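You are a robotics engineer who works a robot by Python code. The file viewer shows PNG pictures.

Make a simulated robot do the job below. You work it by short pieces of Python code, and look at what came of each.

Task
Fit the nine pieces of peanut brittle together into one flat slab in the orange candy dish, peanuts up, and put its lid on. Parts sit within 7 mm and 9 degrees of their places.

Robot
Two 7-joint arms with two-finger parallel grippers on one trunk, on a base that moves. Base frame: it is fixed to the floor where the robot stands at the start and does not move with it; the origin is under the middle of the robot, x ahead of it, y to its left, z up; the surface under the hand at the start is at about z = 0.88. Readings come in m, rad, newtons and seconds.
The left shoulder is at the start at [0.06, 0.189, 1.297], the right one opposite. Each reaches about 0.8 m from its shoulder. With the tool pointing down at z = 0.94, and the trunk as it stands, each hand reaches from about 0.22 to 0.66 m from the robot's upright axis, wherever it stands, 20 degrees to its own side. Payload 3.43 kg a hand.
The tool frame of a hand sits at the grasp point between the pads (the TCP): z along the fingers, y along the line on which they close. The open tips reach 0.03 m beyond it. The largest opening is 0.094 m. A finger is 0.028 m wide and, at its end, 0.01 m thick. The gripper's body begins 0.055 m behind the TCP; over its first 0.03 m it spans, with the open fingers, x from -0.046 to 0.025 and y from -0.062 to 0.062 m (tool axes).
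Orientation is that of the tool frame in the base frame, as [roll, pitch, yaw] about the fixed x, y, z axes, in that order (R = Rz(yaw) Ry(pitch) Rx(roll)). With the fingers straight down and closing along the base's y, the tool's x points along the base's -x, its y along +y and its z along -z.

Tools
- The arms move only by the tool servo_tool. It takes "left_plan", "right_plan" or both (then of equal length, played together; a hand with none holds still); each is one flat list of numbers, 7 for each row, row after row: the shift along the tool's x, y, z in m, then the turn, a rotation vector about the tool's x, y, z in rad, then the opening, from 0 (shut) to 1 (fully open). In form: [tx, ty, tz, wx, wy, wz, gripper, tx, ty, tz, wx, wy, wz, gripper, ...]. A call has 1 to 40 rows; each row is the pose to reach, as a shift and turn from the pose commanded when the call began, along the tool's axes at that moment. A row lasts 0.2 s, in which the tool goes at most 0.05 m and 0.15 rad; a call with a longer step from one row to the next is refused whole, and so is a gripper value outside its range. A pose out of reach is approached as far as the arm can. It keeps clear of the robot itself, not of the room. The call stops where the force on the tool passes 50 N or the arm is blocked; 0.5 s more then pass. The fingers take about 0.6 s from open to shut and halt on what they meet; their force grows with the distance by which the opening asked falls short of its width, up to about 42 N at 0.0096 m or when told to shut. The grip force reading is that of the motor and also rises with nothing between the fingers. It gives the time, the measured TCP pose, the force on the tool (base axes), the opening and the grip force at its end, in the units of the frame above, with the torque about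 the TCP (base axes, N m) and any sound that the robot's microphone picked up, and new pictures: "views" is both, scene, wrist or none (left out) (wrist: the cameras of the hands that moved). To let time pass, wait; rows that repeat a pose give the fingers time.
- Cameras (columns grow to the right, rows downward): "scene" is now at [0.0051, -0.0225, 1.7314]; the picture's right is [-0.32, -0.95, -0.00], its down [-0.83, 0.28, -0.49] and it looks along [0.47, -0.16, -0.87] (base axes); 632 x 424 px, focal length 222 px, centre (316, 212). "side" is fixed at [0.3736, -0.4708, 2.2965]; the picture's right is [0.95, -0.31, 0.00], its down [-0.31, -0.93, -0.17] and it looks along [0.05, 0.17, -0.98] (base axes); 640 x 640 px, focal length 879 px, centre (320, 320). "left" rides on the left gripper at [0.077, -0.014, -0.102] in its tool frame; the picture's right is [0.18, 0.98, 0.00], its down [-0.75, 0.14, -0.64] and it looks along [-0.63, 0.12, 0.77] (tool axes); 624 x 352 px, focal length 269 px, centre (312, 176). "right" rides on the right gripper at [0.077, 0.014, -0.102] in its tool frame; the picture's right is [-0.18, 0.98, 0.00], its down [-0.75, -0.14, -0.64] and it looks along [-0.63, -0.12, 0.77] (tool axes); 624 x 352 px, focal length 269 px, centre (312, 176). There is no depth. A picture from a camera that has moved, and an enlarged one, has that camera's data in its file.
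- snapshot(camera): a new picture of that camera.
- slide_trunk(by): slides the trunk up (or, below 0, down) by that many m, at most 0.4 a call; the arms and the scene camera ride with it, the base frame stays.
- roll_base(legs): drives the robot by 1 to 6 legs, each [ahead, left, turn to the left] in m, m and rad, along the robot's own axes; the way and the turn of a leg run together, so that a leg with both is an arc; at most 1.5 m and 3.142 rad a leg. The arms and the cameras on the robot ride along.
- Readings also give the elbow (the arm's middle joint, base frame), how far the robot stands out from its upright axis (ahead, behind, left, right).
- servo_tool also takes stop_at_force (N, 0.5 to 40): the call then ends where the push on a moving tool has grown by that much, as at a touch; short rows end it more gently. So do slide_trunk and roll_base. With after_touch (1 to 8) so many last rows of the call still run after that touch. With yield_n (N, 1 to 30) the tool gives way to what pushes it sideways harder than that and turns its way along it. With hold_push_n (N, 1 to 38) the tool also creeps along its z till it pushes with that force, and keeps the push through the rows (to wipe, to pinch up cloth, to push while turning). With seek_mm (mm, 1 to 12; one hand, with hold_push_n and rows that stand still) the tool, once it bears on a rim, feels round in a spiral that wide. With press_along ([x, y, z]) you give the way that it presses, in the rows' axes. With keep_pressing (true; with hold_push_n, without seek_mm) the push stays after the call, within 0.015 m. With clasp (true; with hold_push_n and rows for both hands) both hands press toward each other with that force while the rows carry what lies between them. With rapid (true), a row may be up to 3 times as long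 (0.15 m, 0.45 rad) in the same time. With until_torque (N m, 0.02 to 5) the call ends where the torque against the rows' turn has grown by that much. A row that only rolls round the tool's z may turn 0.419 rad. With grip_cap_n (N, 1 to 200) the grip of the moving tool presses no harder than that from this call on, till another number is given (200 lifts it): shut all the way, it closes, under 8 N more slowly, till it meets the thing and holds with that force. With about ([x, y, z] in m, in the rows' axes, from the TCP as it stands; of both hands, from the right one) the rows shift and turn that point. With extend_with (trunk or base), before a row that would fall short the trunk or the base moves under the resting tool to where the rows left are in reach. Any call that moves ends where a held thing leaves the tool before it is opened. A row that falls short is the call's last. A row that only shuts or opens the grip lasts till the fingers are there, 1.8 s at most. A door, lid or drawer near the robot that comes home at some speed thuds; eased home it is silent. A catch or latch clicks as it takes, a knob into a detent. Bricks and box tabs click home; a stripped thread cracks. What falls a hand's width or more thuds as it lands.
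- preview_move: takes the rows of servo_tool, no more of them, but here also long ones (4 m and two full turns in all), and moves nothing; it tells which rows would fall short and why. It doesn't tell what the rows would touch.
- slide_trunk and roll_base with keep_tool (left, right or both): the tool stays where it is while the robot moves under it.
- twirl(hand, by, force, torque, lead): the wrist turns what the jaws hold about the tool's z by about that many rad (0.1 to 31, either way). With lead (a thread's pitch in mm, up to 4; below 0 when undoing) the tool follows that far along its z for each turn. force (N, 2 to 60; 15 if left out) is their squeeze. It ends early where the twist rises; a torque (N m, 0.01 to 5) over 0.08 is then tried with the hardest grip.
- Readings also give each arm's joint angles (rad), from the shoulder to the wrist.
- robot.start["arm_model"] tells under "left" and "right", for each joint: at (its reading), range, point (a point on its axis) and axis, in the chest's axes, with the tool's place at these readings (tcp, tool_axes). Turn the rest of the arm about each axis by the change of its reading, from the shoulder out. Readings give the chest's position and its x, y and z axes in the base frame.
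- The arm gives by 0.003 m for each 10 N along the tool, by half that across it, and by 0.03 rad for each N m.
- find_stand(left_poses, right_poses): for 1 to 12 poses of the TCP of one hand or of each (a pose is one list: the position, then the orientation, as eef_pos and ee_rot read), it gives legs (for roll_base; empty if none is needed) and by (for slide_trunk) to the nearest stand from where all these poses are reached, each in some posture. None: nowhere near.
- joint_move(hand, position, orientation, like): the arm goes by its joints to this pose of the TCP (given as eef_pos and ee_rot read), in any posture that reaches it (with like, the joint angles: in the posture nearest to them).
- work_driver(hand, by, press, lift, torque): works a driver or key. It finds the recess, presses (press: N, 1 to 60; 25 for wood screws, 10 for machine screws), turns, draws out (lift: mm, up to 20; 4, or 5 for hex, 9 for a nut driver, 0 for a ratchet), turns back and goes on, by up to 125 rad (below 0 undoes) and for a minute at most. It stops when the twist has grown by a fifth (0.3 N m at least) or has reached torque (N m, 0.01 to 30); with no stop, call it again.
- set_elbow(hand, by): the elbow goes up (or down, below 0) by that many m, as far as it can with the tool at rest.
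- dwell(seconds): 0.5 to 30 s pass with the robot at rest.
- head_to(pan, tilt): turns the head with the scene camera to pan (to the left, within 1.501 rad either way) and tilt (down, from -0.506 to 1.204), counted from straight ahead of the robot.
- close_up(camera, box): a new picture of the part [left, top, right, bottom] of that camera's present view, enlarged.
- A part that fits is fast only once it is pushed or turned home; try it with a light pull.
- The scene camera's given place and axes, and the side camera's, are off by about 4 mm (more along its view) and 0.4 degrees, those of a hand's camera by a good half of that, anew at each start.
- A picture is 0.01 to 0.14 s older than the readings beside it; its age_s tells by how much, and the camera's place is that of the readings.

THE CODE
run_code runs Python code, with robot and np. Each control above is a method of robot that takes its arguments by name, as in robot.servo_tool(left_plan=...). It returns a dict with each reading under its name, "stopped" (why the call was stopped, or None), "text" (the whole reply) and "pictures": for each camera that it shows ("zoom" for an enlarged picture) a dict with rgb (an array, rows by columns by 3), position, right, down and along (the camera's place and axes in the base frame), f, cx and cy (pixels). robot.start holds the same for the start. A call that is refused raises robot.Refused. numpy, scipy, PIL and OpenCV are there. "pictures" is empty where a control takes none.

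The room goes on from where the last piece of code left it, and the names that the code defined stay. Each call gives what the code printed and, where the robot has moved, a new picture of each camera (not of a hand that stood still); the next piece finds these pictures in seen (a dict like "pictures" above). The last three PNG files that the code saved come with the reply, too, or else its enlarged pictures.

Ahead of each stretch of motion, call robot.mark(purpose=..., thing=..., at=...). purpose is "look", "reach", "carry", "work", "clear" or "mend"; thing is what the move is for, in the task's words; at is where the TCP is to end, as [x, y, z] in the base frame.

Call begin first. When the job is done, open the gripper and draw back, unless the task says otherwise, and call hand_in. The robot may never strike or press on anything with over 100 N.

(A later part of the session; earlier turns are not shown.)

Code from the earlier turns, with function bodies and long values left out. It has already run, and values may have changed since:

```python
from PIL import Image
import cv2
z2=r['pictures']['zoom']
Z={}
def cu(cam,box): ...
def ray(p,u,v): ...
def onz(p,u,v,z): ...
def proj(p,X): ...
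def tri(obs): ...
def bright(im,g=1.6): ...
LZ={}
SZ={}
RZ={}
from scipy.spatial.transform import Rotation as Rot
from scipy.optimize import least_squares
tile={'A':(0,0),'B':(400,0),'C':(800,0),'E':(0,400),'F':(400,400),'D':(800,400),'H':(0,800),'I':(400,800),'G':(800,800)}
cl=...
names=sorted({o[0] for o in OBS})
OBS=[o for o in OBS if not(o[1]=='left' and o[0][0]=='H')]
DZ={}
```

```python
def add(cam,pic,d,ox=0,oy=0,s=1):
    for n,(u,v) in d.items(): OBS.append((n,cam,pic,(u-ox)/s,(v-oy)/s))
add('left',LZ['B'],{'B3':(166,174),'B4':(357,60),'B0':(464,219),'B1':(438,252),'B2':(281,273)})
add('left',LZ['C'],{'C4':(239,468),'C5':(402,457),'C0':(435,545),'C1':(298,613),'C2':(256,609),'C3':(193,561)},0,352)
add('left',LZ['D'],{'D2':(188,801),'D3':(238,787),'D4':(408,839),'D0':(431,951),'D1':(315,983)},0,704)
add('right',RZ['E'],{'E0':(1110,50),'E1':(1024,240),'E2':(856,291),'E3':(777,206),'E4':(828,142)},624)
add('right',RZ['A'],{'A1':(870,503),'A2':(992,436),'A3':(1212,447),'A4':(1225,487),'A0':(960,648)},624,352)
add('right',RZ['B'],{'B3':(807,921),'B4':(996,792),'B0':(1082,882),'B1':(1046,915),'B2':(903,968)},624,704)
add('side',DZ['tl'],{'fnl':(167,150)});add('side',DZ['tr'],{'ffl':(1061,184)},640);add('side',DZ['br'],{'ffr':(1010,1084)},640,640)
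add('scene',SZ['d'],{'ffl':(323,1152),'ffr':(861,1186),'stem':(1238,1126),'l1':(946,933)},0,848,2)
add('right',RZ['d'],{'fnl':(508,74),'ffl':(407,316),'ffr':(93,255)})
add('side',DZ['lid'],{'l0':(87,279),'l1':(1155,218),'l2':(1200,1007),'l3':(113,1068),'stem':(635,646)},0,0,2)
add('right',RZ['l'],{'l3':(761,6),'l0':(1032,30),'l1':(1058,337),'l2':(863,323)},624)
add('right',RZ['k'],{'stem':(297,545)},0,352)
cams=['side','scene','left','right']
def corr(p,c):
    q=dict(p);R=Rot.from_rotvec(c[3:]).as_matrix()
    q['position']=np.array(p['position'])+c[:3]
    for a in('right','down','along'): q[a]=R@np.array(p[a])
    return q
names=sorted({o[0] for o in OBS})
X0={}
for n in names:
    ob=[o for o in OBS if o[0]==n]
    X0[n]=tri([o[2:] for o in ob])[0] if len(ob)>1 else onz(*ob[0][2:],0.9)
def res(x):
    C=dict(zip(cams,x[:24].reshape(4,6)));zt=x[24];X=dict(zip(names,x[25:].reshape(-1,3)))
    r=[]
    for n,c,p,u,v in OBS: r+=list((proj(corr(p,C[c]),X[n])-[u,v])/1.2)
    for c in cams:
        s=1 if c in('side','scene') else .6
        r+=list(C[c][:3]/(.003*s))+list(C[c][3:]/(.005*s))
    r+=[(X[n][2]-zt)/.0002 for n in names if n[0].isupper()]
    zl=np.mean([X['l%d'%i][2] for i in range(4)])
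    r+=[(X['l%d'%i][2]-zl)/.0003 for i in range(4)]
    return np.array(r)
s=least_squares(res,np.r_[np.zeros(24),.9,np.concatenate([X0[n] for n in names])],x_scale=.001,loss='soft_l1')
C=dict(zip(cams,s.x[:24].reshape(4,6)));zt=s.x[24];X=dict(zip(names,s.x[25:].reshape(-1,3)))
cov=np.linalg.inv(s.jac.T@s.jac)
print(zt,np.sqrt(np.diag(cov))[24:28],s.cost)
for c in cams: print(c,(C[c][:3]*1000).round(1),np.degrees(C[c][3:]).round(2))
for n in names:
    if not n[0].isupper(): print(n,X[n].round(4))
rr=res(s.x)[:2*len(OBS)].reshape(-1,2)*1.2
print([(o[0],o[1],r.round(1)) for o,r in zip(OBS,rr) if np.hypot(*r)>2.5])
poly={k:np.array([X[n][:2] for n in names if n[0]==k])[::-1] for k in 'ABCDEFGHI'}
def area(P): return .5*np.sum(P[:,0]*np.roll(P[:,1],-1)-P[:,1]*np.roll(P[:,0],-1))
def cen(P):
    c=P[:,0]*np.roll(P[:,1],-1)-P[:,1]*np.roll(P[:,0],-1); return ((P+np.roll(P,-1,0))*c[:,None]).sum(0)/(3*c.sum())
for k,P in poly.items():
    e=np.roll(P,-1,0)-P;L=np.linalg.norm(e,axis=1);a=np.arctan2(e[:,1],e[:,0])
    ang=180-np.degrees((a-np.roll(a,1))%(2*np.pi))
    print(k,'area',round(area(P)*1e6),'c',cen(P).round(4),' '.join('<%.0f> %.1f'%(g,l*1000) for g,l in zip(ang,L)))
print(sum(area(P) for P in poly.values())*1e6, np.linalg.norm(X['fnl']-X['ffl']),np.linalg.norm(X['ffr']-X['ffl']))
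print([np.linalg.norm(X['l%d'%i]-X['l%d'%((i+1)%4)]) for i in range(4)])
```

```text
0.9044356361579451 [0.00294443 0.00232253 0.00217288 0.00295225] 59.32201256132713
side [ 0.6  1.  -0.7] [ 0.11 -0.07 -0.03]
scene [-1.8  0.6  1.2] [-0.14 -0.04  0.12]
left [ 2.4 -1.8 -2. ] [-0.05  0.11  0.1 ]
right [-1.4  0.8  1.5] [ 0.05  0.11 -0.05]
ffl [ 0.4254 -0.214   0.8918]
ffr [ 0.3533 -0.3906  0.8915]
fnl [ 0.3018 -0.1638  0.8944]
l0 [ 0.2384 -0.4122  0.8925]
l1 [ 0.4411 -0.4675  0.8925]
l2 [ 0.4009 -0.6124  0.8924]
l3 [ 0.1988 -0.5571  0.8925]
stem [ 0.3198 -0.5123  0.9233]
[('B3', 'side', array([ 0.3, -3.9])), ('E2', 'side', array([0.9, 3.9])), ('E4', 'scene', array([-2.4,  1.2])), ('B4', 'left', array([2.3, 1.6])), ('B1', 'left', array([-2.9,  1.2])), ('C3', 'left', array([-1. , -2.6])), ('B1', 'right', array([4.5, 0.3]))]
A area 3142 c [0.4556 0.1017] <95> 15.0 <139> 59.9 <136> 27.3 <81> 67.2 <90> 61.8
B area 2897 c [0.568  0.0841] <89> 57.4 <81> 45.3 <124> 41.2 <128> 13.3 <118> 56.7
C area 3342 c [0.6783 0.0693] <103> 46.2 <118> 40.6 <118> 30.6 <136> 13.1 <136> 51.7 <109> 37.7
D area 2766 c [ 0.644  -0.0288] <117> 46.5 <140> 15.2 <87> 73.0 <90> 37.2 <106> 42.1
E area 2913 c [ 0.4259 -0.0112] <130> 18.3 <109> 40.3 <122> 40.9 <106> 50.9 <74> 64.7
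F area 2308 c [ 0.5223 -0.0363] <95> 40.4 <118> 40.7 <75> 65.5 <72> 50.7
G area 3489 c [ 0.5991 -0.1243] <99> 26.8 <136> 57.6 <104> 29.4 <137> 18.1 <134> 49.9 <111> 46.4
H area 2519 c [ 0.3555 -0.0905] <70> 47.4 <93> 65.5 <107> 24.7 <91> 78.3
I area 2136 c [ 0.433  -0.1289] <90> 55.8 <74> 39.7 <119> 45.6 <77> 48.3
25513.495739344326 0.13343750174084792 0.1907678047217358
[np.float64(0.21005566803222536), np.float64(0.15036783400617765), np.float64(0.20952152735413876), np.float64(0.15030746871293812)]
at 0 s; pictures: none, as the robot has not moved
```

```python
def R2(a): return np.array([[np.cos(a),-np.sin(a)],[np.sin(a),np.cos(a)]])
K='ABCDEFGHI'
cen0={k:cen(poly[k]) for k in K}
loc={k:poly[k]-cen0[k] for k in K}
# sides: 0 bottom (dir +x), 1 right, 2 top, 3 left ; (piece, edge index)
bnd={0:[('D',3),('F',2),('C',5),('I',3)],1:[('I',0),('E',3),('H',2)],2:[('H',3),('G',5),('A',3)],3:[('A',4),('D',2)]}
W,Hh=.195,.136
st={0:np.array([-W/2,-Hh/2]),1:np.array([W/2,-Hh/2]),2:np.array([W/2,Hh/2]),3:np.array([-W/2,Hh/2])}
lay={}
for sd,l in bnd.items():
    p=st[sd].copy();a=sd*np.pi/2;d=np.array([np.cos(a),np.sin(a)])
    for k,i in l:
        e=loc[k][(i+1)%len(loc[k])]-loc[k][i];th=a-np.arctan2(e[1],e[0])
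        lay.setdefault(k,np.r_[p-R2(th)@loc[k][i],th]);p=p+d*(np.linalg.norm(e)+.002)
def placed(k,q): return loc[k]@R2(q[2]).T+q[:2]
def draw(lay,W,Hh,fn,extra=None):
    im=np.full((800,1100,3),255,np.uint8);T=lambda P:np.int32(np.round((np.array(P)*[5000,-5000]+[550,400])*16))
    cv2.polylines(im,[T([[-W/2,-Hh/2],[W/2,-Hh/2],[W/2,Hh/2],[-W/2,Hh/2]])],True,(255,0,0),1,cv2.LINE_AA,4)
    for k,q in lay.items():
        P=placed(k,q);cv2.polylines(im,[T(P)],True,(0,0,0),1,cv2.LINE_AA,4);cv2.putText(im,k,tuple(T(q[:2])//16),0,1,(0,0,255),2)
        for i in range(len(P)):
            m=(P[i]+P[(i+1)%len(P)])/2;cv2.putText(im,str(i),tuple(T(m*.82+.18*q[:2])//16),0,.5,(0,128,0),1)
    for P in extra or []: cv2.polylines(im,[T(P)],True,(0,160,160),1,cv2.LINE_AA,4)
    Image.fromarray(im).save(fn)
# B: best fit into the hole
V=np.vstack([placed(k,q) for k,q in lay.items()])
cB=-sum(area(loc[k])*q[:2] for k,q in lay.items())/area(loc['B'])
best=min((least_squares(lambda q:np.min(np.linalg.norm(placed('B',q)[:,None]-V[None],axis=2),1),np.r_[cB,t],bounds=([*(cB-.01),-9],[*(cB+.01),9])) for t in np.arange(0,6.28,.2)),key=lambda s:s.cost)
lay['B']=best.x
draw(lay,W,Hh,'lay.png')
pairs=[]
E=[(k,i,placed(k,lay[k])[i],placed(k,lay[k])[(i+1)%len(loc[k])]) for k in K for i in range(len(loc[k]))]
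for a in E:
    for b in E:
        if a[0]<b[0] and np.linalg.norm(a[2]-b[3])<.007 and np.linalg.norm(a[3]-b[2])<.007: pairs.append((a[0],a[1],b[0],b[1]))
print(pairs,len(pairs)*2+12,len(E))
```

```text
[('A', 0, 'D', 1), ('A', 1, 'B', 0), ('A', 2, 'G', 0), ('B', 1, 'D', 0), ('B', 2, 'F', 0), ('B', 3, 'C', 3), ('B', 4, 'G', 1), ('C', 0, 'I', 2), ('C', 1, 'E', 1), ('C', 2, 'G', 2), ('C', 4, 'F', 3), ('D', 4, 'F', 1), ('E', 0, 'G', 3), ('E', 2, 'I', 1), ('E', 4, 'H', 1), ('G', 4, 'H', 0)] 44 44
at 0 s; pictures: lay.png
```

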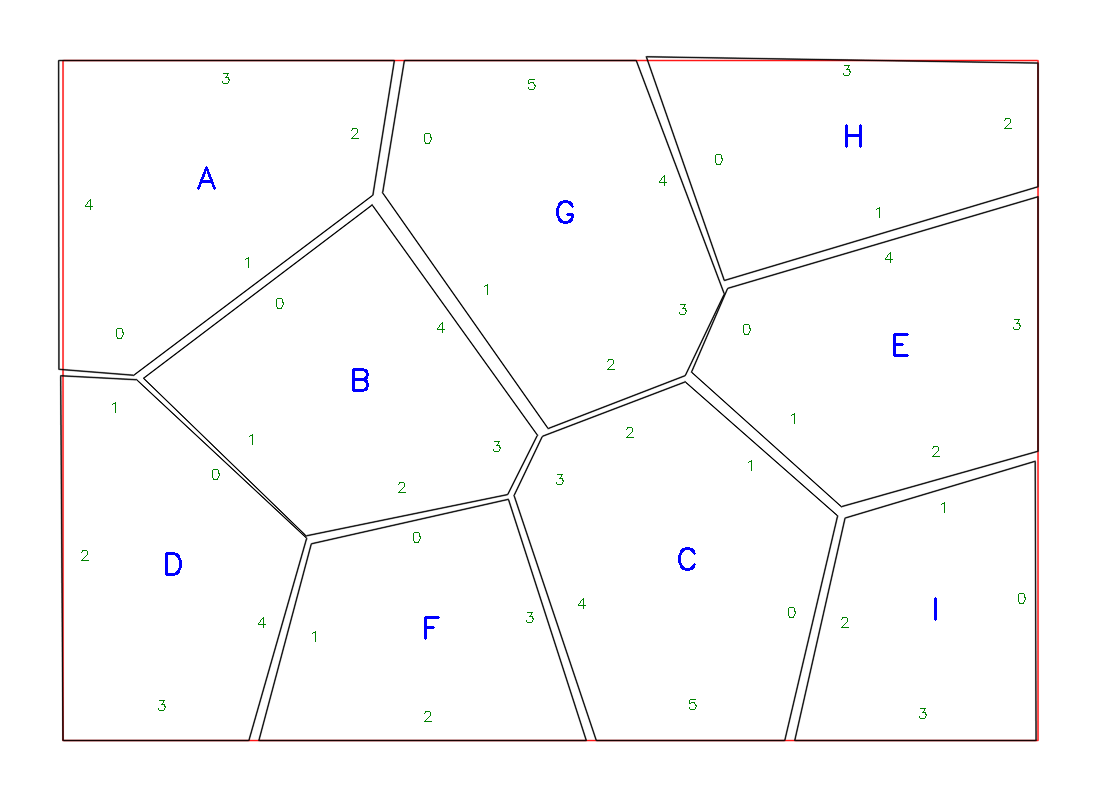

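```python
for k,(u,v) in {'fr':(275,90),'fl':(388,110),'nl':(420,30),'lc':(238,125)}.items():
    RZ[k]=cu('right',[u-52,v-29,u+52,v+30])
Image.fromarray(bright(np.vstack([np.hstack([RZ['fr']['rgb'],RZ['fl']['rgb']]),np.hstack([RZ['nl']['rgb'],RZ['lc']['rgb']])]),1.4)).save('rz.png')
# thickness from bottom corners
def zfor(p,xy,uv):
    s=least_squares(lambda z:proj(p,np.r_[xy,z])-uv,[.9],x_scale=.001);return round(s.x[0],4),s.fun.round(1)
print(zt)
print(zfor(corr(RZ['E'],C['right']),X['E0'][:2],(1093-624,41)),zfor(corr(RZ['E'],C['right']),X['E3'][:2],(765-624,195)),zfor(corr(RZ['A'],C['right']),X['A1'][:2],(852-624,493-352)),zfor(corr(LZ['D'],C['left']),X['D3'][:2],(242,771-704)),zfor(corr(LZ['C'],C['left']),X['C5'][:2],(401,441-352)))
# knob tops
for k,ob in {'A':[(corr(LZ['A'],C['left']),313,190),(corr(RZ['A'],C['right']),1052-624,533-352),(corr(SZ['a'],C['scene']),325/2,517/2)],
 'E':[(corr(LZ['E'],C['left']),933-624,185),(corr(RZ['E'],C['right']),950-624,192),(corr(Z['E'],C['side']),208+120,590-400+120)],
 'D':[(corr(LZ['D'],C['left']),321,904-704),(corr(Z['D'],C['side']),998-800+120,588-400+120)]}.items():
    print(k,tri(ob),cen0[k])
```

```text
0.9044356361579451
(np.float64(0.8977), array([-0.1,  0.2])) (np.float64(0.8977), array([-0.2,  0.2])) (np.float64(0.8979), array([ 0.7, -1.3])) (np.float64(0.8976), array([1.5, 0.5])) (np.float64(0.8979), array([-2.3,  0.2]))
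A (array([0.45571457, 0.10118048, 0.912148  ]), [np.float64(0.0002320746545812414), np.float64(0.0005505210208056157), np.float64(0.0007740790276671501)]) [0.45557832 0.10169316]
E (array([ 0.42585346, -0.01171193,  0.91086273]), [np.float64(0.0002477940124877766), np.float64(8.631325227328124e-05), np.float64(0.00017073831720297014)]) [ 0.42585259 -0.01121055]
D (array([ 0.64447855, -0.02903015,  0.91115648]), [np.float64(0.00041308960910490177), np.float64(0.0004130896091048572)]) [ 0.64396061 -0.02884095]
at 0 s; pictures: rz.png
```

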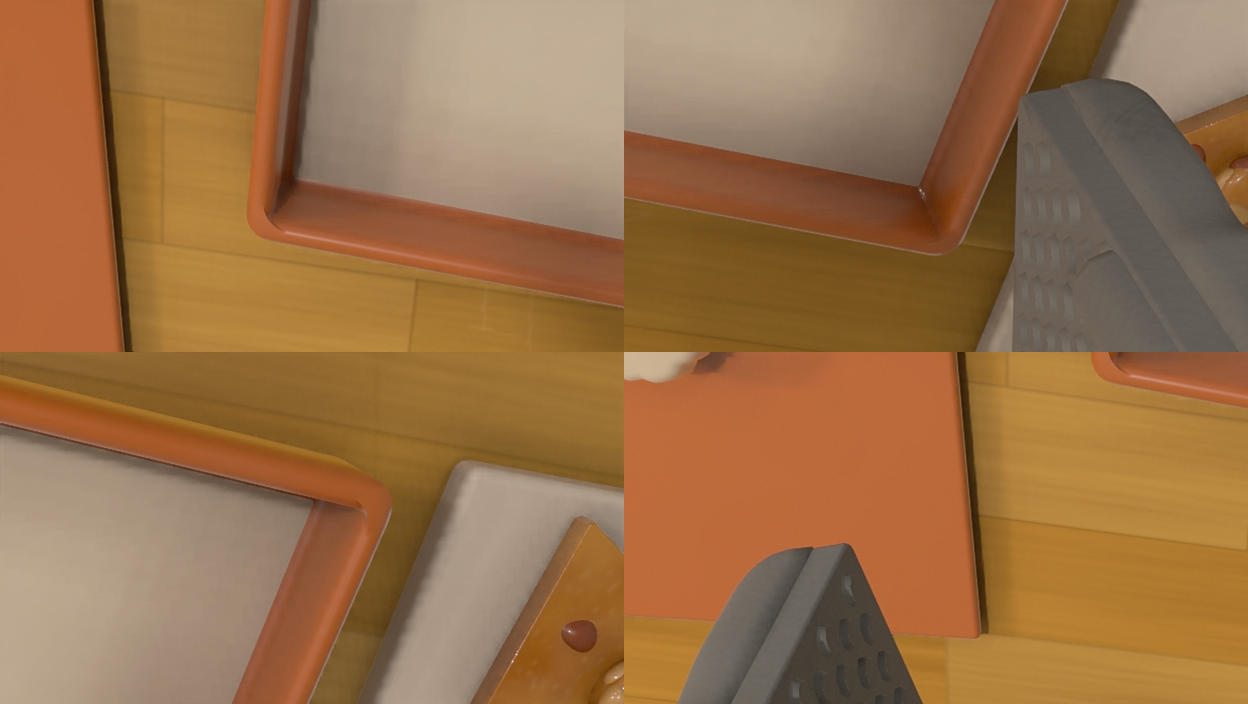

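```python
cS=lambda p:corr(p,C['side']);cR=lambda p:corr(p,C['right']);cL=lambda p:corr(p,C['left']);cSc=lambda p:corr(p,C['scene'])
rim={'fr':tri([(cR(RZ['fr']),270,218),(cS(DZ['br']),375,458),(cSc(SZ['d']),887/2,(1146-848)/2)]),
'fl':tri([(cR(RZ['fl']),321,238),(cS(DZ['tr']),431,153),(cSc(SZ['d']),320/2,(1114-848)/2)]),
'nl':tri([(cR(RZ['nl']),367,160),(cS(DZ['tl']),150,125)])}
for k,v in rim.items(): print(k,v[0].round(4),np.round(v[1],4))
print(np.linalg.norm(rim['fr'][0]-rim['fl'][0]),np.linalg.norm(rim['nl'][0]-rim['fl'][0]))
fnl=onz(cS(DZ['tl']),167,150,.8917);print(fnl,np.linalg.norm(fnl-X['ffl']))
print('table',tri([(cR(RZ['fr']),162,98),(cS(DZ['br']),955-640,1226-640)]))
dc=(rim['fr'][0]+rim['nl'][0])[:2]/2;print(dc,(fnl+X['ffr'])/2)
e=rim['fr'][0]-rim['fl'][0];da=np.arctan2(e[1],e[0]);e2=rim['fl'][0]-rim['nl'][0];print(np.degrees(da),np.degrees(np.arctan2(e2[1],e2[0])))
def ortho(p,c,a,z,w,h,s=5000):
    u,v=np.meshgrid((np.arange(int(w*s))+.5)/s-w/2,h/2-(np.arange(int(h*s))+.5)/s)
    xy=np.stack([u,v],-1)@R2(a).T+c
    uv=proj(p,np.concatenate([xy,np.full(u.shape+(1,),z)],-1)).astype(np.float32)-.5
    return cv2.remap(p['rgb'],uv[...,0],uv[...,1],cv2.INTER_CUBIC)
def laysolve(WH=None):
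    def f(x):
        q=dict(zip(K,x[:27].reshape(9,3)));g,W,H=x[27:];r=[]
        if WH is not None: r+=[(W+2*g*WH[2]-WH[0])*30,(H+2*g*WH[2]-WH[1])*30]
        P={k:placed(k,q[k]) for k in K}
        for a,i,b,j in pairs:
            a0,a1=P[a][i],P[a][(i+1)%len(P[a])];b0,b1=P[b][j],P[b][(j+1)%len(P[b])]
            d=(a1-a0+b0-b1);d/=np.linalg.norm(d);n=np.array([d[1],-d[0]])
            r+=[(b1-a0)@n-g,(b0-a1)@n-g,.3*(b1-a0+b0-a1)@d/2]
        for sd,l in bnd.items():
            for k,i in l:
                for p in(P[k][i],P[k][(i+1)%len(P[k])]): r.append([p[1]+H/2,p[0]-W/2,p[1]-H/2,p[0]+W/2][sd])
        return np.array(r)*1000
    s=least_squares(f,np.r_[np.concatenate([lay[k] for k in K]),.0015,.195,.136])
    return dict(zip(K,s.x[:27].reshape(9,3))),s.x[27:],np.abs(s.fun).max()
l2,g,m=laysolve();print(g,m)
wrap=lambda a:(a+np.pi)%(2*np.pi)-np.pi
for o in(0,np.pi): print({k:round(np.degrees(wrap(l2[k][2]+da+o))) for k in K})
Image.fromarray(bright(ortho(cS(z2),dc,da,np.mean([v[0][2] for v in rim.values()]),.24,.18))).save('o.png')
def pose(xy,z,yaw): return [float(xy[0]),float(xy[1]),z,np.pi,0,float(wrap(np.pi+yaw))]
print(robot.find_stand(left_poses=[pose(cen0[k],.935,-.3) for k in 'ACDGH']+[pose(dc+R2(da)@np.array([.07,-.04]),.93,-.8)])['text'])
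```

```text
fr [ 0.3539 -0.3957  0.9159] [0.0005 0.0001 0.0005]
fl [ 0.4291 -0.2117  0.9158] [0.0003 0.0007 0.0006]
nl [ 0.3005 -0.16    0.9154] [0.0004 0.0004]
0.1988312591861541 0.13868762825935754
[ 0.30164361 -0.1630015   0.8917    ] 0.13381841576629608
table (array([ 0.32796579, -0.42111817,  0.88638116]), [np.float64(0.0002910091174993364), np.float64(0.00029100911749925426)])
[ 0.32715891 -0.27782991] [ 0.32749552 -0.27680085  0.89158597]
-112.2501680542014 -21.882980394400693
[0.00262397 0.19801168 0.13743837] 0.5041504658778624
{'A': 29, 'B': 149, 'C': 38, 'D': 126, 'E': 164, 'F': 129, 'G': -155, 'H': -156, 'I': 53}
{'A': -151, 'B': -31, 'C': -142, 'D': -54, 'E': -16, 'F': -51, 'G': 25, 'H': 24, 'I': -127}
legs: [[0.075, 0.0, 0.0], [0.0, 0.0, -0.524]]
by: -0.1
at 0 s; pictures: scene, side, o.png
```

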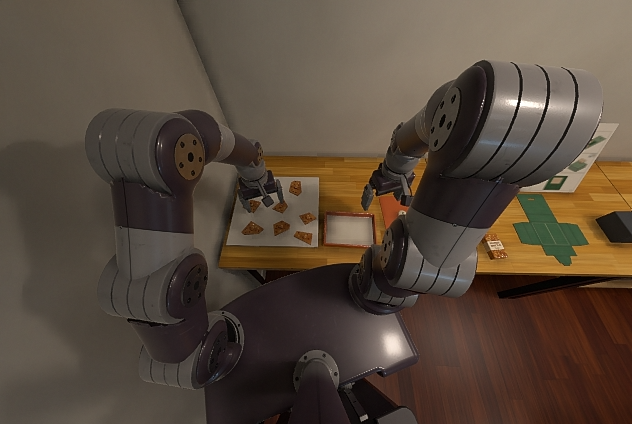

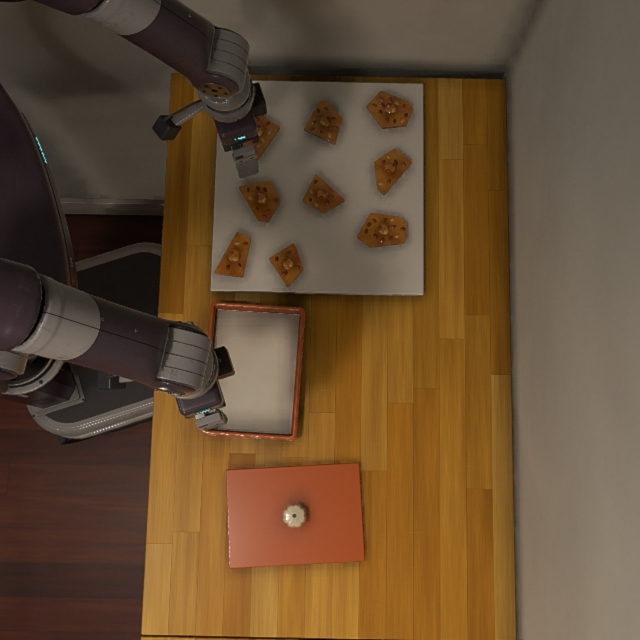

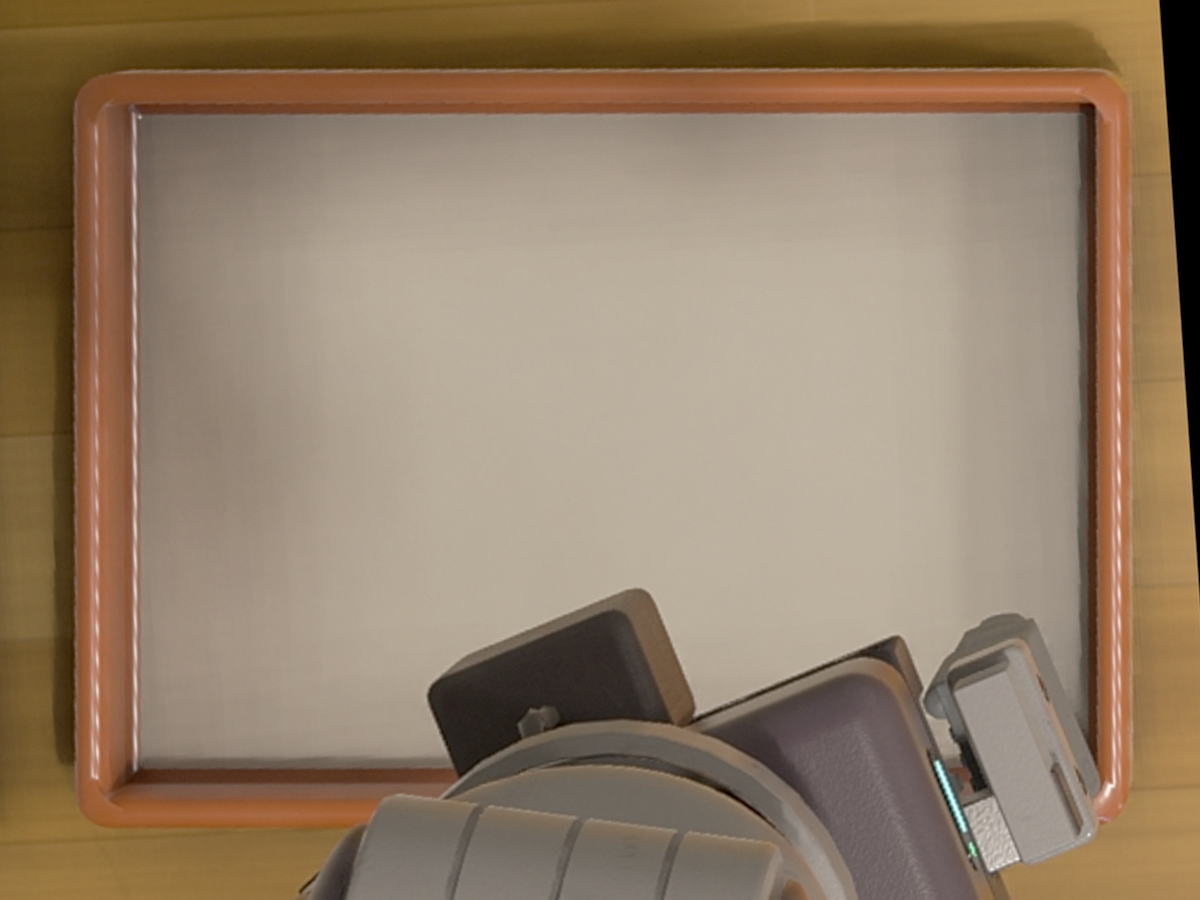

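```python
from scipy.ndimage import map_coordinates, gaussian_filter, gaussian_filter1d
TH=.007
def chroma(p):
    im=p['rgb'].astype(float)+2
    return gaussian_filter((im[...,0]-im[...,2])/(im[...,0]+im[...,2]),.7)
def samp(F,uv): return map_coordinates(F,[uv[...,1]-.5,uv[...,0]-.5],order=1,cval=np.nan)
def edgepts(p,Ptop,up=np.array([0,0,1.]),rng=.002,seg=.006,mask=None,thr=.12):
    """silhouette points of a prism; returns (edge, isbottom, uv, strength)"""
    F=chroma(p);out=[];n=len(Ptop);o=np.arange(-rng,rng+1e-9,.00005)
    for i in range(n):
        a,b=Ptop[i],Ptop[(i+1)%n];L=np.linalg.norm(b-a);d=(b-a)/L;nn=np.cross(d,up)
        bot=(np.array(p['position'])-a)@nn>0
        if bot: a=a-up*TH
        m=max(1,int((L-.004)/seg));ed=np.linspace(.002,L-.002,m+1)
        for j in range(m):
            t=np.linspace(ed[j],ed[j+1],16)
            G=a+t[:,None,None]*d+o[None,:,None]*nn;uv=proj(p,G)
            if mask is not None and np.nan_to_num(samp(mask,uv),nan=1).max()>0: continue
            pr=samp(F,uv).mean(0)
            if np.isnan(pr).any(): continue
            g=-gaussian_filter1d(pr,3,order=1,mode='nearest');k=g.argmax()
            if k<4 or k>len(o)-5: continue
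            st=pr[max(0,k-12)]-pr[min(len(o)-1,k+12)]
            if st>thr: out.append((i,bool(bot),proj(p,a+t.mean()*d+o[k]*nn),st,o[k]))
    return out
P3=lambda P,z:np.c_[P,np.full(len(P),z)]
views={k:[] for k in K}
for k in 'BCDEFGHI': views[k].append(('s',cS(Z[k])))
for k,kk in zip('ABCDEFI','ABCDEFH'): views[k].append(('l',cL(LZ[kk])))
for k,kk in zip('ABEH','ABEh'): views[k].append(('r',cR(RZ[kk])))
for k in 'AEHI': views[k].append(('c',cSc(SZ['a'])))
for k in K:
    for nm,p in views[k]:
        e=edgepts(p,P3(poly[k],zt))
        print(k,nm,' | '.join('%d%s '%(i,'b' if [x[1] for x in e if x[0]==i][0] else 't')+','.join('%.1f'%(x[4]*1000) for x in e if x[0]==i) for i in sorted({x[0] for x in e})))
```

```text
A l 0t 0.1 | 1b -1.3,-1.3,-1.3,-1.3,-1.3,-1.3,-1.3,-1.2,-1.3 | 2b -0.1,-0.0,0.0 | 3t 0.3,0.3,0.3,0.3,0.3,0.3,0.2,0.2,0.2,0.2 | 4t 0.4,0.4,0.4,0.5,0.5,0.5,0.5,0.5,0.5
A r 0t -0.0 | 1b 0.0,-0.0,-0.0,-0.1 | 2b -0.2,-0.1,-0.0 | 3b 0.2,-1.5,-1.6,-1.6,-1.6,-1.7,-1.7,-1.8,-1.8,-1.8 | 4t 0.4,0.5,0.5,0.5,0.4,0.4,0.4,0.4,0.4
A c 0b -0.3 | 1b 0.2,0.1,0.1,0.1,0.1,-0.1,-0.0,0.0,-0.1 | 2b -0.6,-0.6,-0.5 | 3t -0.3,-0.2,-0.3,-0.3,-0.3,-0.3,-0.2,-0.3,-0.2,-0.3 | 4t 0.9,0.9,1.0,0.9,0.9,0.8,0.9,0.9,0.9
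B s 0b 0.5,-1.8,0.7,0.8,0.9,1.0,1.0 | 1b -0.5,-0.5,-0.5,-0.6,-0.6,-0.6 | 2t -0.1,-0.1,-0.2,-0.2,-0.3,-0.3 | 3t 0.0 | 4t 0.2,0.2,0.3,0.3,0.3,0.3,0.3,0.3
B l 0b 0.2,0.3,0.4,0.5,0.5,0.6,0.7,0.8 | 1t 0.1,0.1,0.1,0.1,0.1,0.1 | 2t 0.1,0.1,0.0,-0.0,-0.1,-0.1 | 3t 0.2 | 4b -1.3,-1.2,-1.2,-1.1,-1.1,-1.1,-1.0,-1.0
B r 0b 0.3,0.4,0.4,0.5,0.6,0.6,0.7,0.8 | 1t 0.3,0.2,0.2,0.2,0.2,0.2 | 2t 0.2,0.2,0.1,0.0,-0.0,-0.0 | 3t 0.2 | 4t -0.0,-0.0,-0.0,0.0,0.1,0.1,0.3,0.3
C s 0b -0.2,-0.2,-0.2,-0.2,-0.2,-0.3,-0.3 | 1b -0.0,0.0,-0.0,-0.0,-0.0,0.0 | 2b 0.0,-0.0,-0.0,-0.1 | 3t -0.1 | 4t -0.1,-0.1,-0.0,0.0,0.1,0.2,0.2 | 5t 0.5,0.5,0.5,0.6,0.6
C l 0b -0.4,-0.3,-0.4,-0.3,-0.3,-0.3,-0.4 | 1b -0.4 | 2t 0.1,0.1,0.1,0.0 | 3t -0.4 | 4t -0.4,-0.2,-0.2,-0.1,0.0,0.1,0.2 | 5b -0.9,-0.8,-0.7,-0.7,-0.5
D s 0b -0.8,-0.8,-0.7,-0.7,-0.6,-0.6,-0.6 | 1b -1.5 | 2b -0.3,-0.3,-0.3,-0.3,-0.3,-0.3,-0.3,-0.3,-0.3,-0.3,-0.4 | 3t 0.2,0.2,0.2,0.2,0.2 | 4t 0.2,0.1,0.1,-0.0,-0.1,-0.2
D l 0b -0.0,0.0,0.1,0.1,0.1,0.2,0.2 | 1b 0.3 | 2t 0.5,0.5,0.5,0.5,0.4,0.4,0.4,0.4,0.4,0.4,0.4 | 3t -0.1,-0.1,-0.1,-0.0,-0.0 | 4b -1.4,-1.4,-1.4,-1.5,-1.5,-1.5
E s 0b 0.4,0.4 | 1b -1.4,-1.4,-1.4,-1.3,-1.3,-1.3 | 2t -0.1,-0.1,-0.1,-0.1,-0.1,-0.2 | 3t -0.2,-0.2,-0.1,0.0,0.0,0.1,0.2 | 4b -0.1,-0.1,-0.1,-0.2,-0.1,-0.2,-0.2,-0.2,-0.3,-0.3
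E l 0t 0.2,0.3 | 1t 0.1,0.1,0.1,0.1,0.2,0.2 | 2t 0.1,0.2,0.2,0.2,0.1,0.1 | 3t -0.3,-0.2,-0.1,0.0,0.1,0.2,0.3 | 4b -0.9,-1.0,-1.0,-1.0,-1.1,-1.4,-1.2,-1.1,-1.1,-1.1
E r 0b -0.0,-0.0 | 1b -0.2,-0.3,-0.3,-0.3,-0.3,-0.3 | 2t 0.4,0.4,0.4,0.3,0.3,0.3 | 3t 0.0,0.1,0.2,0.3,0.4,0.4,0.5 | 4b 0.2,0.1,0.1,0.1,0.0,-0.0,-0.1,-0.1,-0.2,-0.2
E c 0b -0.6,-1.1 | 1t -0.3,-0.3,-0.3,-0.1,-0.2,-0.1 | 2t 0.3,0.3,0.4,0.3,0.3,0.3 | 3t 0.4,1.3,1.3,0.3,0.3,0.4,0.6 | 4b 0.3,0.3,0.2,0.2,0.0,-0.0,-0.1,-0.2,-0.3,-0.3
F s 0b -1.4,-1.4,-1.3,-1.2,-1.1 | 1b -1.3,-1.3,-1.2,-1.2,-1.1,-1.1 | 2t -0.0,-0.0,0.0,0.0,0.0,0.1,0.0,0.1,0.0,0.1 | 3t 0.5,0.6,0.6,0.6,0.5,0.5,0.5
F l 0b -1.5,-1.4,-1.4,-1.3,0.4,-1.3 | 1t 0.4,0.4,0.5,0.6,0.6,0.7 | 2t 0.1,0.1,0.2,0.2,0.2,0.2,0.2,0.3,0.3,0.3 | 3b 0.7
G s 0b -1.4,-1.2,-1.1 | 1b -1.0,-1.1,-1.2,-1.2,-1.2,-1.3,-1.4,-1.4 | 2t -0.0,0.0,0.1,0.1 | 3t -0.1,-0.3 | 4t -0.3,-0.3,-0.2,-0.1,-0.1,-0.0,0.0 | 5t 0.1,0.1,0.1,0.2,0.3,0.3,0.3
H s 0b -0.9,-0.9,-0.9,-0.9,-0.9,-1.7,-1.0 | 1b -0.8,-0.7,-0.7,-0.7,-0.7,-0.7,-0.7,-0.7,-0.7,-0.7 | 2t -0.1,0.0,0.0 | 3t 0.3,0.3,0.3,0.4,0.4,0.4,0.4,0.4,0.4,0.4,0.4,0.4
H r 0b 0.5,0.4,0.4,0.3,0.3,0.2,0.2 | 1t 0.4,0.4,0.4,0.4,0.4,0.4,0.4,0.3,0.4,0.4 | 2t 0.3,0.4,0.5 | 3t 0.1,0.2,0.2,0.2,0.3,0.3,0.3,0.3,0.3,0.3,0.3,0.3
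H c 0b 0.0,-0.1,-0.4,-0.4,-0.5,-0.5,-0.5 | 1t -0.1,-0.1,-0.1,-0.1,-0.0,0.1,-0.0,0.0,0.0,0.1 | 2t 0.2,0.4,0.5 | 3b -1.6,-1.3,-1.2,-1.2,-1.0,-0.9,-0.9,-1.0,-1.0,-0.8,-0.9,-0.8
I s 0b -0.2,-0.2,-0.2,-0.2,-0.3,-0.2,-0.1,-0.1 | 1b -0.5,-0.5,-0.5,-0.6,-0.6 | 2t -0.0,-0.0,-0.1,-0.1,-0.1,-0.1 | 3t 0.2,0.3,0.3,0.3,0.2,0.2,0.2
I l 0b -0.4,-0.4,-0.4,-0.4,-0.4,-0.5,-0.5,-0.5 | 1t 0.7,0.7,0.6,0.6,0.5 | 2t 0.2,0.2,0.2,0.2,0.2,0.2 | 3b 0.6,0.7,0.7,0.6,0.6,0.6,0.6
I c 0b -0.0,-0.0,-0.0,-0.1,-0.0,-0.1,-0.1,-0.2 | 1t 0.5,0.5,0.4,0.4,0.3 | 2t 0.3,0.3,0.3,0.3,0.3,0.4 | 3b -0.4,-0.6,-0.5,-0.6,-0.4,-0.5,-0.3
at 0 s; pictures: none, as the robot has not moved
```

```python
AM=robot.start['arm_model']
def fk(h,q):
    m=AM[h];R=np.eye(3);t=np.zeros(3);pts=[]
    for i in range(7):
        a=np.array(m['axis'][i]);a/=np.linalg.norm(a);p=np.array(m['point'][i]);pts.append(R@p+t)
        Ri=Rot.from_rotvec(a*(q[i]-m['at'][i])).as_matrix();t=R@(p-Ri@p)+t;R=R@Ri
    return R@np.array(m['tcp'])+t,R@np.array(m['tool_axes']).T,pts
def Rdown(yaw): return Rot.from_euler('xyz',[np.pi,0,np.pi+yaw]).as_matrix()
def ik(h,p,yaw,stand,dz=0):
    Rb=Rot.from_euler('z',stand[2]).as_matrix();pc=Rb.T@(np.array(p)-[stand[0],stand[1],1.2967+dz]);Rc=Rb.T@Rdown(yaw)
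    lo,hi=np.array(AM[h]['range']).T;q0=np.array(AM[h]['at'])
    def f(q):
        t,R,_=fk(h,q);return np.r_[(t-pc)*10,Rot.from_matrix(R@Rc.T).as_rotvec(),.003*(q-q0)]
    s=least_squares(f,q0,bounds=(lo+.03,hi-.03));return s.x,np.linalg.norm(s.fun[:6])
da=np.radians(-112.15)+np.pi
for stand in[(.034,-.034,-.45),(.05,-.04,-.45)]:
  for k in K:
    a=ik('left',[*cen0[k],.936],0,stand);b=ik('left',[*(dc+R2(da)@l2[k][:2]),.93],-.8,stand);c=ik('left',[*(dc+R2(da)@l2[k][:2]),1.],-.8,stand)
    print(k,a[0].round(2),round(a[1],3),b[0].round(2),round(b[1],3),round(c[1],3))
r=robot.close_up(camera='scene',box=[190,220,400,360])
r=robot.close_up(camera='side',box=[0,180,280,460])
```

```text
A [ 0.42  0.82  0.49  1.93  0.01 -0.1   0.02] 0.0 [-0.92  1.15  0.16  1.41  0.    0.41  0.57] 0.0 0.0
B [ 0.38  1.02  0.26  1.61 -0.    0.26  0.07] 0.0 [-0.8   1.15  0.16  1.42  0.    0.41  0.45] 0.0 0.0
C [ 0.37  1.34  0.02  1.12 -0.    0.66  0.08] 0.0 [-0.63  1.1   0.2   1.5  -0.    0.34  0.28] 0.0 0.0
D [ 0.16  1.28  0.06  1.21 -0.    0.59  0.29] 0.0 [-0.79  1.32  0.04  1.16  0.    0.62  0.44] 0.0 0.0
E [ 0.    0.81  0.5   1.93  0.01 -0.1   0.44] 0.0 [-0.62  0.97  0.32  1.7  -0.    0.15  0.27] 0.0 0.0
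F [ 0.05  0.98  0.29  1.67 -0.    0.2   0.4 ] 0.0 [-0.7   1.22  0.11  1.31  0.    0.5   0.35] 0.0 0.0
G [-0.05  1.26  0.07  1.23 -0.    0.58  0.5 ] 0.0 [-0.8   1.03  0.27  1.61  0.    0.24  0.45] 0.0 0.0
H [-0.38  0.8   0.52  1.95  0.   -0.13  0.82] 0.0 [-0.72  0.92  0.38  1.78  0.    0.07  0.37] 0.0 0.0
I [-0.29  0.93  0.34  1.75 -0.    0.12  0.74] 0.0 [-0.52  1.05  0.25  1.58 -0.    0.27  0.17] 0.0 0.0
A [ 0.44  0.8   0.53  1.97  0.01 -0.15  0.01] 0.0 [-0.95  1.13  0.18  1.45  0.    0.38  0.6 ] 0.0 0.0
B [ 0.4   0.98  0.29  1.67 -0.01  0.21  0.06] 0.0 [-0.83  1.13  0.18  1.46  0.    0.38  0.48] 0.0 0.0
C [ 0.38  1.28  0.06  1.21 -0.    0.59  0.07] 0.0 [-0.66  1.07  0.23  1.54 -0.    0.3   0.31] 0.0 0.0
D [ 0.17  1.22  0.1   1.3  -0.    0.53  0.29] 0.0 [-0.82  1.29  0.07  1.21  0.    0.58  0.47] 0.0 0.0
E [-0.    0.79  0.54  1.97  0.01 -0.16  0.45] 0.0 [-0.65  0.94  0.35  1.74 -0.    0.11  0.3 ] 0.0 0.0
F [ 0.05  0.95  0.32  1.72 -0.01  0.15  0.4 ] 0.0 [-0.73  1.19  0.13  1.36  0.    0.46  0.38] 0.0 0.0
G [-0.06  1.21  0.11  1.32 -0.    0.51  0.51] 0.0 [-0.83  1.    0.29  1.65  0.    0.2   0.48] 0.0 0.0
H [-0.41  0.78  0.56  1.99  0.   -0.18  0.85] 0.0 [-0.76  0.9   0.4   1.81  0.    0.03  0.41] 0.0 0.0
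I [-0.31  0.9   0.38  1.79 -0.01  0.07  0.76] 0.0 [-0.54  1.02  0.28  1.63 -0.    0.22  0.2 ] 0.0 0.0
at 0 s; pictures: 042_zoom.png, 043_zoom.png
```

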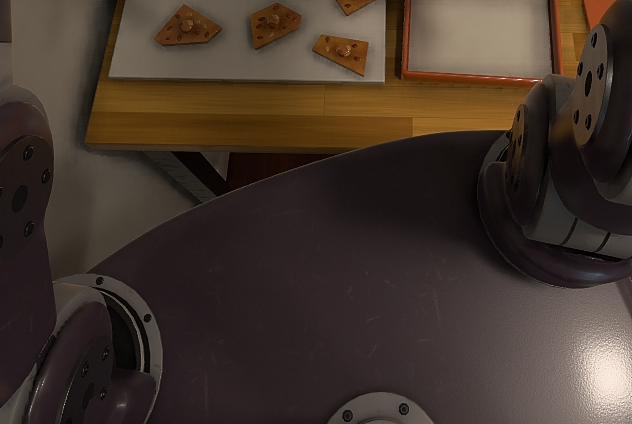

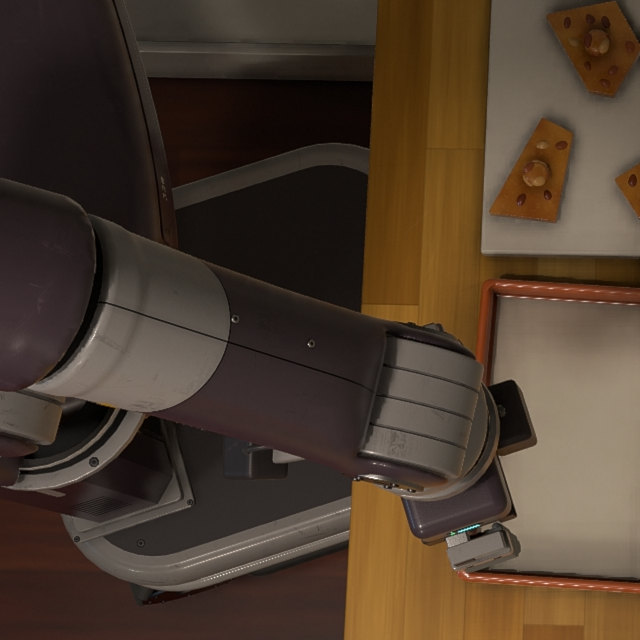

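```python
FZ0={'a':cu('left',[130,80,290,170]),'b':cu('left',[350,110,510,200])}
robot.mark(purpose='reach',thing='peanut brittle pieces',at=[0.414,-0.2,1.142])
r=robot.roll_base(legs=[[0.041,-0.026,-0.45]])
print(r['text']);last=r
Image.fromarray(bright(np.hstack([FZ0['a']['rgb'],FZ0['b']['rgb']]))).save('f.png')
```

```text
clock: 2.2
left_eef_pos: [0.4143, -0.2016, 1.142]
left_ee_rot: [-3.141, -0.001, 2.691]
left_contact_force: [-0.6, 0.2, 0.5]
left_moment: [0.0, 0.0, 0.04]
left_width: 0.0942
left_finger_force: 0.2
left_joint angles: [-0.452, 0.522, 0.113, 1.855, 0.002, 0.651, 0.452]
left_elbow: [0.2967, -0.0465, 1.5446]
right_eef_pos: [0.1466, -0.4334, 1.2085]
right_ee_rot: [3.14, -0.001, 2.692]
right_contact_force: [0.4, -0.2, 0.3]
right_moment: [0.01, 0.01, 0.01]
right_width: 0.0941
right_finger_force: 0.0
right_joint angles: [0.518, -0.077, 0.257, 2.293, 0.0, 0.67, -0.518]
right_elbow: [0.0359, -0.2729, 1.6032]
trunk travel left (down, up): [-0.869, 0.121]
robot x, y, heading: [0.0325, -0.0355, -0.447]
stands out: [0.468, 0.258, 0.275, 0.374]
chest position: [0.0349, -0.0369, 1.2967]
chest axes: [[0.9003, -0.4352, -0.0013], [0.4352, 0.9003, 0.0011], [0.0007, -0.0016, 1.0]]
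head pan, tilt: [-0.323, 1.056]
at 2 s; pictures: scene, right, left, side, f.png
```

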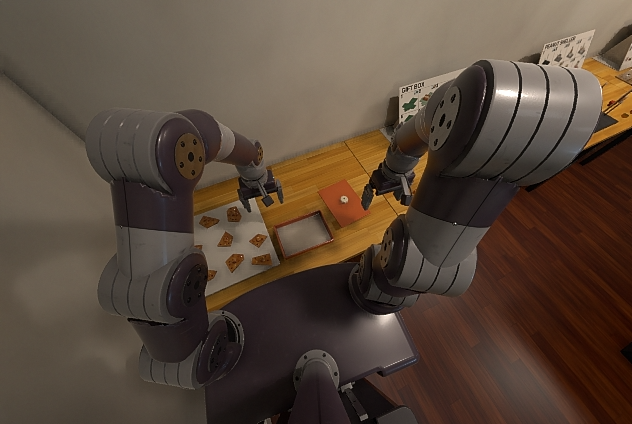

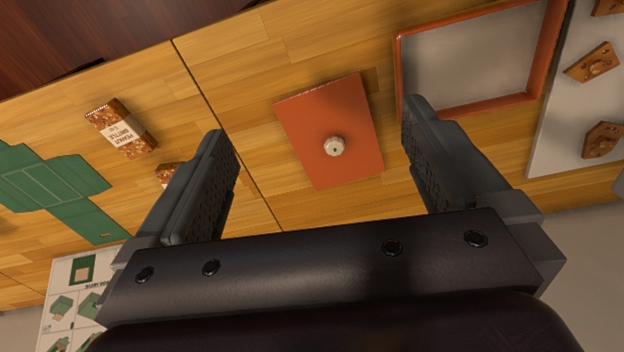

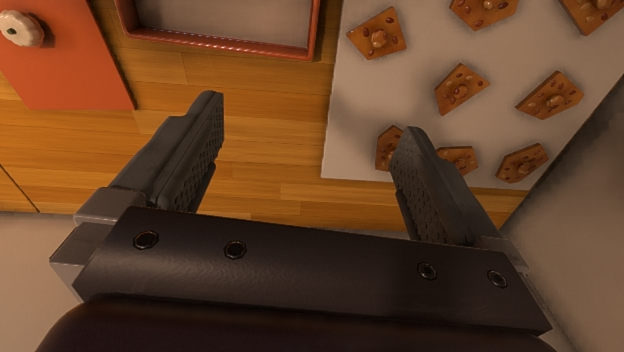

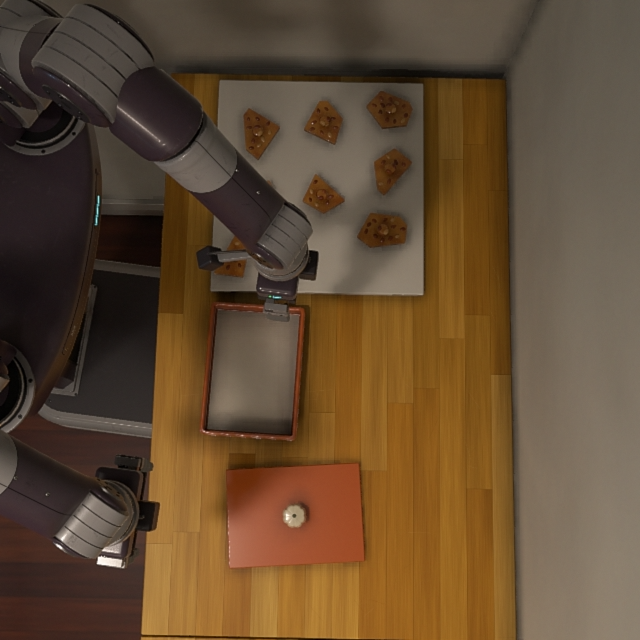

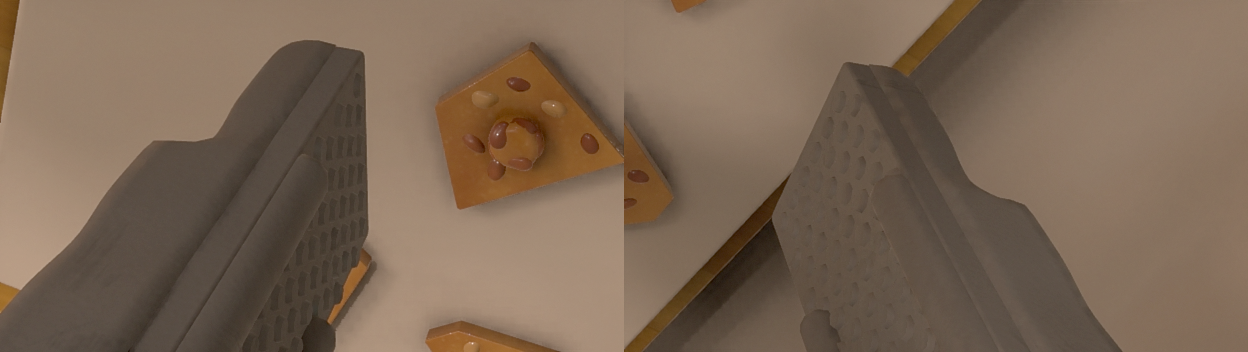

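```python
def toolT(r,h='left'): return np.array(r[h+'_eef_pos'],float),Rot.from_euler('xyz',r[h+'_ee_rot']).as_matrix()
def intool(p,r,h='left'):
    t,R=toolT(r,h);q=dict(p);q['position']=R.T@(np.array(p['position'])-t)
    for a in('right','down','along'): q[a]=R.T@np.array(p[a])
    return q
for p,rr in((FZ0['a'],robot.start),(seen['left'],last)):
    q=intool(p,rr);print([q[a].round(4) for a in('position','right','down','along')])
def onplane(p,u,v,ax,val):
    o,d=ray(p,u,v);return o+d*(val-o[ax])/d[ax]
a=intool(FZ0['a'],robot.start);b=intool(FZ0['b'],robot.start)
for u,v in[(364,52),(368,235),(310,155),(325,320)]: print(onplane(a,u,v,1,-.047).round(4))
for u,v in[(846,63),(773,218),(890,176),(815,312)]: print(onplane(b,u-624,v,1,.047).round(4))
for u,v in[(336,46),(290,43),(250,85),(214,138),(154,142),(80,235)]: print('o',onplane(a,u,v,0,.012).round(4))
print(last['left_eef_pos'],last['left_ee_rot'],seen['left']['position'])
sn=robot.snapshot(camera='left');print(sn.keys(),sn['pictures']['left']['position'])
L1={};R1={};S1={};r1=last
for k,(u,v) in {'I':(378,36),'F':(460,90),'B':(550,96),'fl':(300,40),'fr':(140,30),'C':(522,163)}.items(): L1[k]=cu('left',[u-52,v-29,u+52,v+30])
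Image.fromarray(bright(np.vstack([np.hstack([L1[a]['rgb'],L1[b]['rgb']]) for a,b in[('I','F'),('B','C'),('fl','fr')]]))).save('lz.png')
Z['A']=cu('side',[205,82,311,188]);DZ['all']=cu('side',[180,295,330,445])
S1['f']=cu('scene',[215,165,320,235]);S1['g']=cu('scene',[330,160,435,230]);S1['p']=cu('scene',[190,205,295,275]);S1['d']=cu('scene',[250,200,355,270])
Image.fromarray(bright(np.vstack([np.hstack([S1[a]['rgb'],S1[b]['rgb']]) for a,b in['fg','pd']]))).save('sz.png')
```

```text
[array([ 0.077 , -0.015 , -0.1035]), array([0.1848, 0.9828, 0.0025]), array([-0.7539,  0.1434, -0.6412]), array([-0.6305,  0.1166,  0.7674])]
[array([ 0.0768, -0.0138, -0.1014]), array([ 1.851e-01,  9.827e-01, -6.000e-04]), array([-0.7538,  0.1416, -0.6416]), array([-0.6304,  0.1192,  0.767 ])]
[ 0.0184 -0.047   0.0194]
[-0.008  -0.047   0.0192]
[ 0.0165 -0.047  -0.0032]
[-0.0071 -0.047  -0.0014]
[0.0165 0.047  0.0225]
[-0.0106  0.047   0.0227]
[ 0.0142  0.047  -0.0006]
[-0.0087  0.047  -0.0003]
o [ 0.012  -0.0542  0.0331]
o [ 0.012  -0.0598  0.0316]
o [ 0.012  -0.0606  0.0183]
o [ 0.012  -0.06    0.0045]
o [ 0.012  -0.0654  0.0017]
o [ 0.012  -0.0648 -0.0172]
[0.4143, -0.2016, 1.142] [-3.141, -0.001, 2.691] [ 0.3393 -0.1806  1.2435]
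dict_keys(['stopped', 'text', 'taken', 'pictures']) [ 0.3393 -0.1806  1.2435]
at 2 s; pictures: lz.png, sz.png
```

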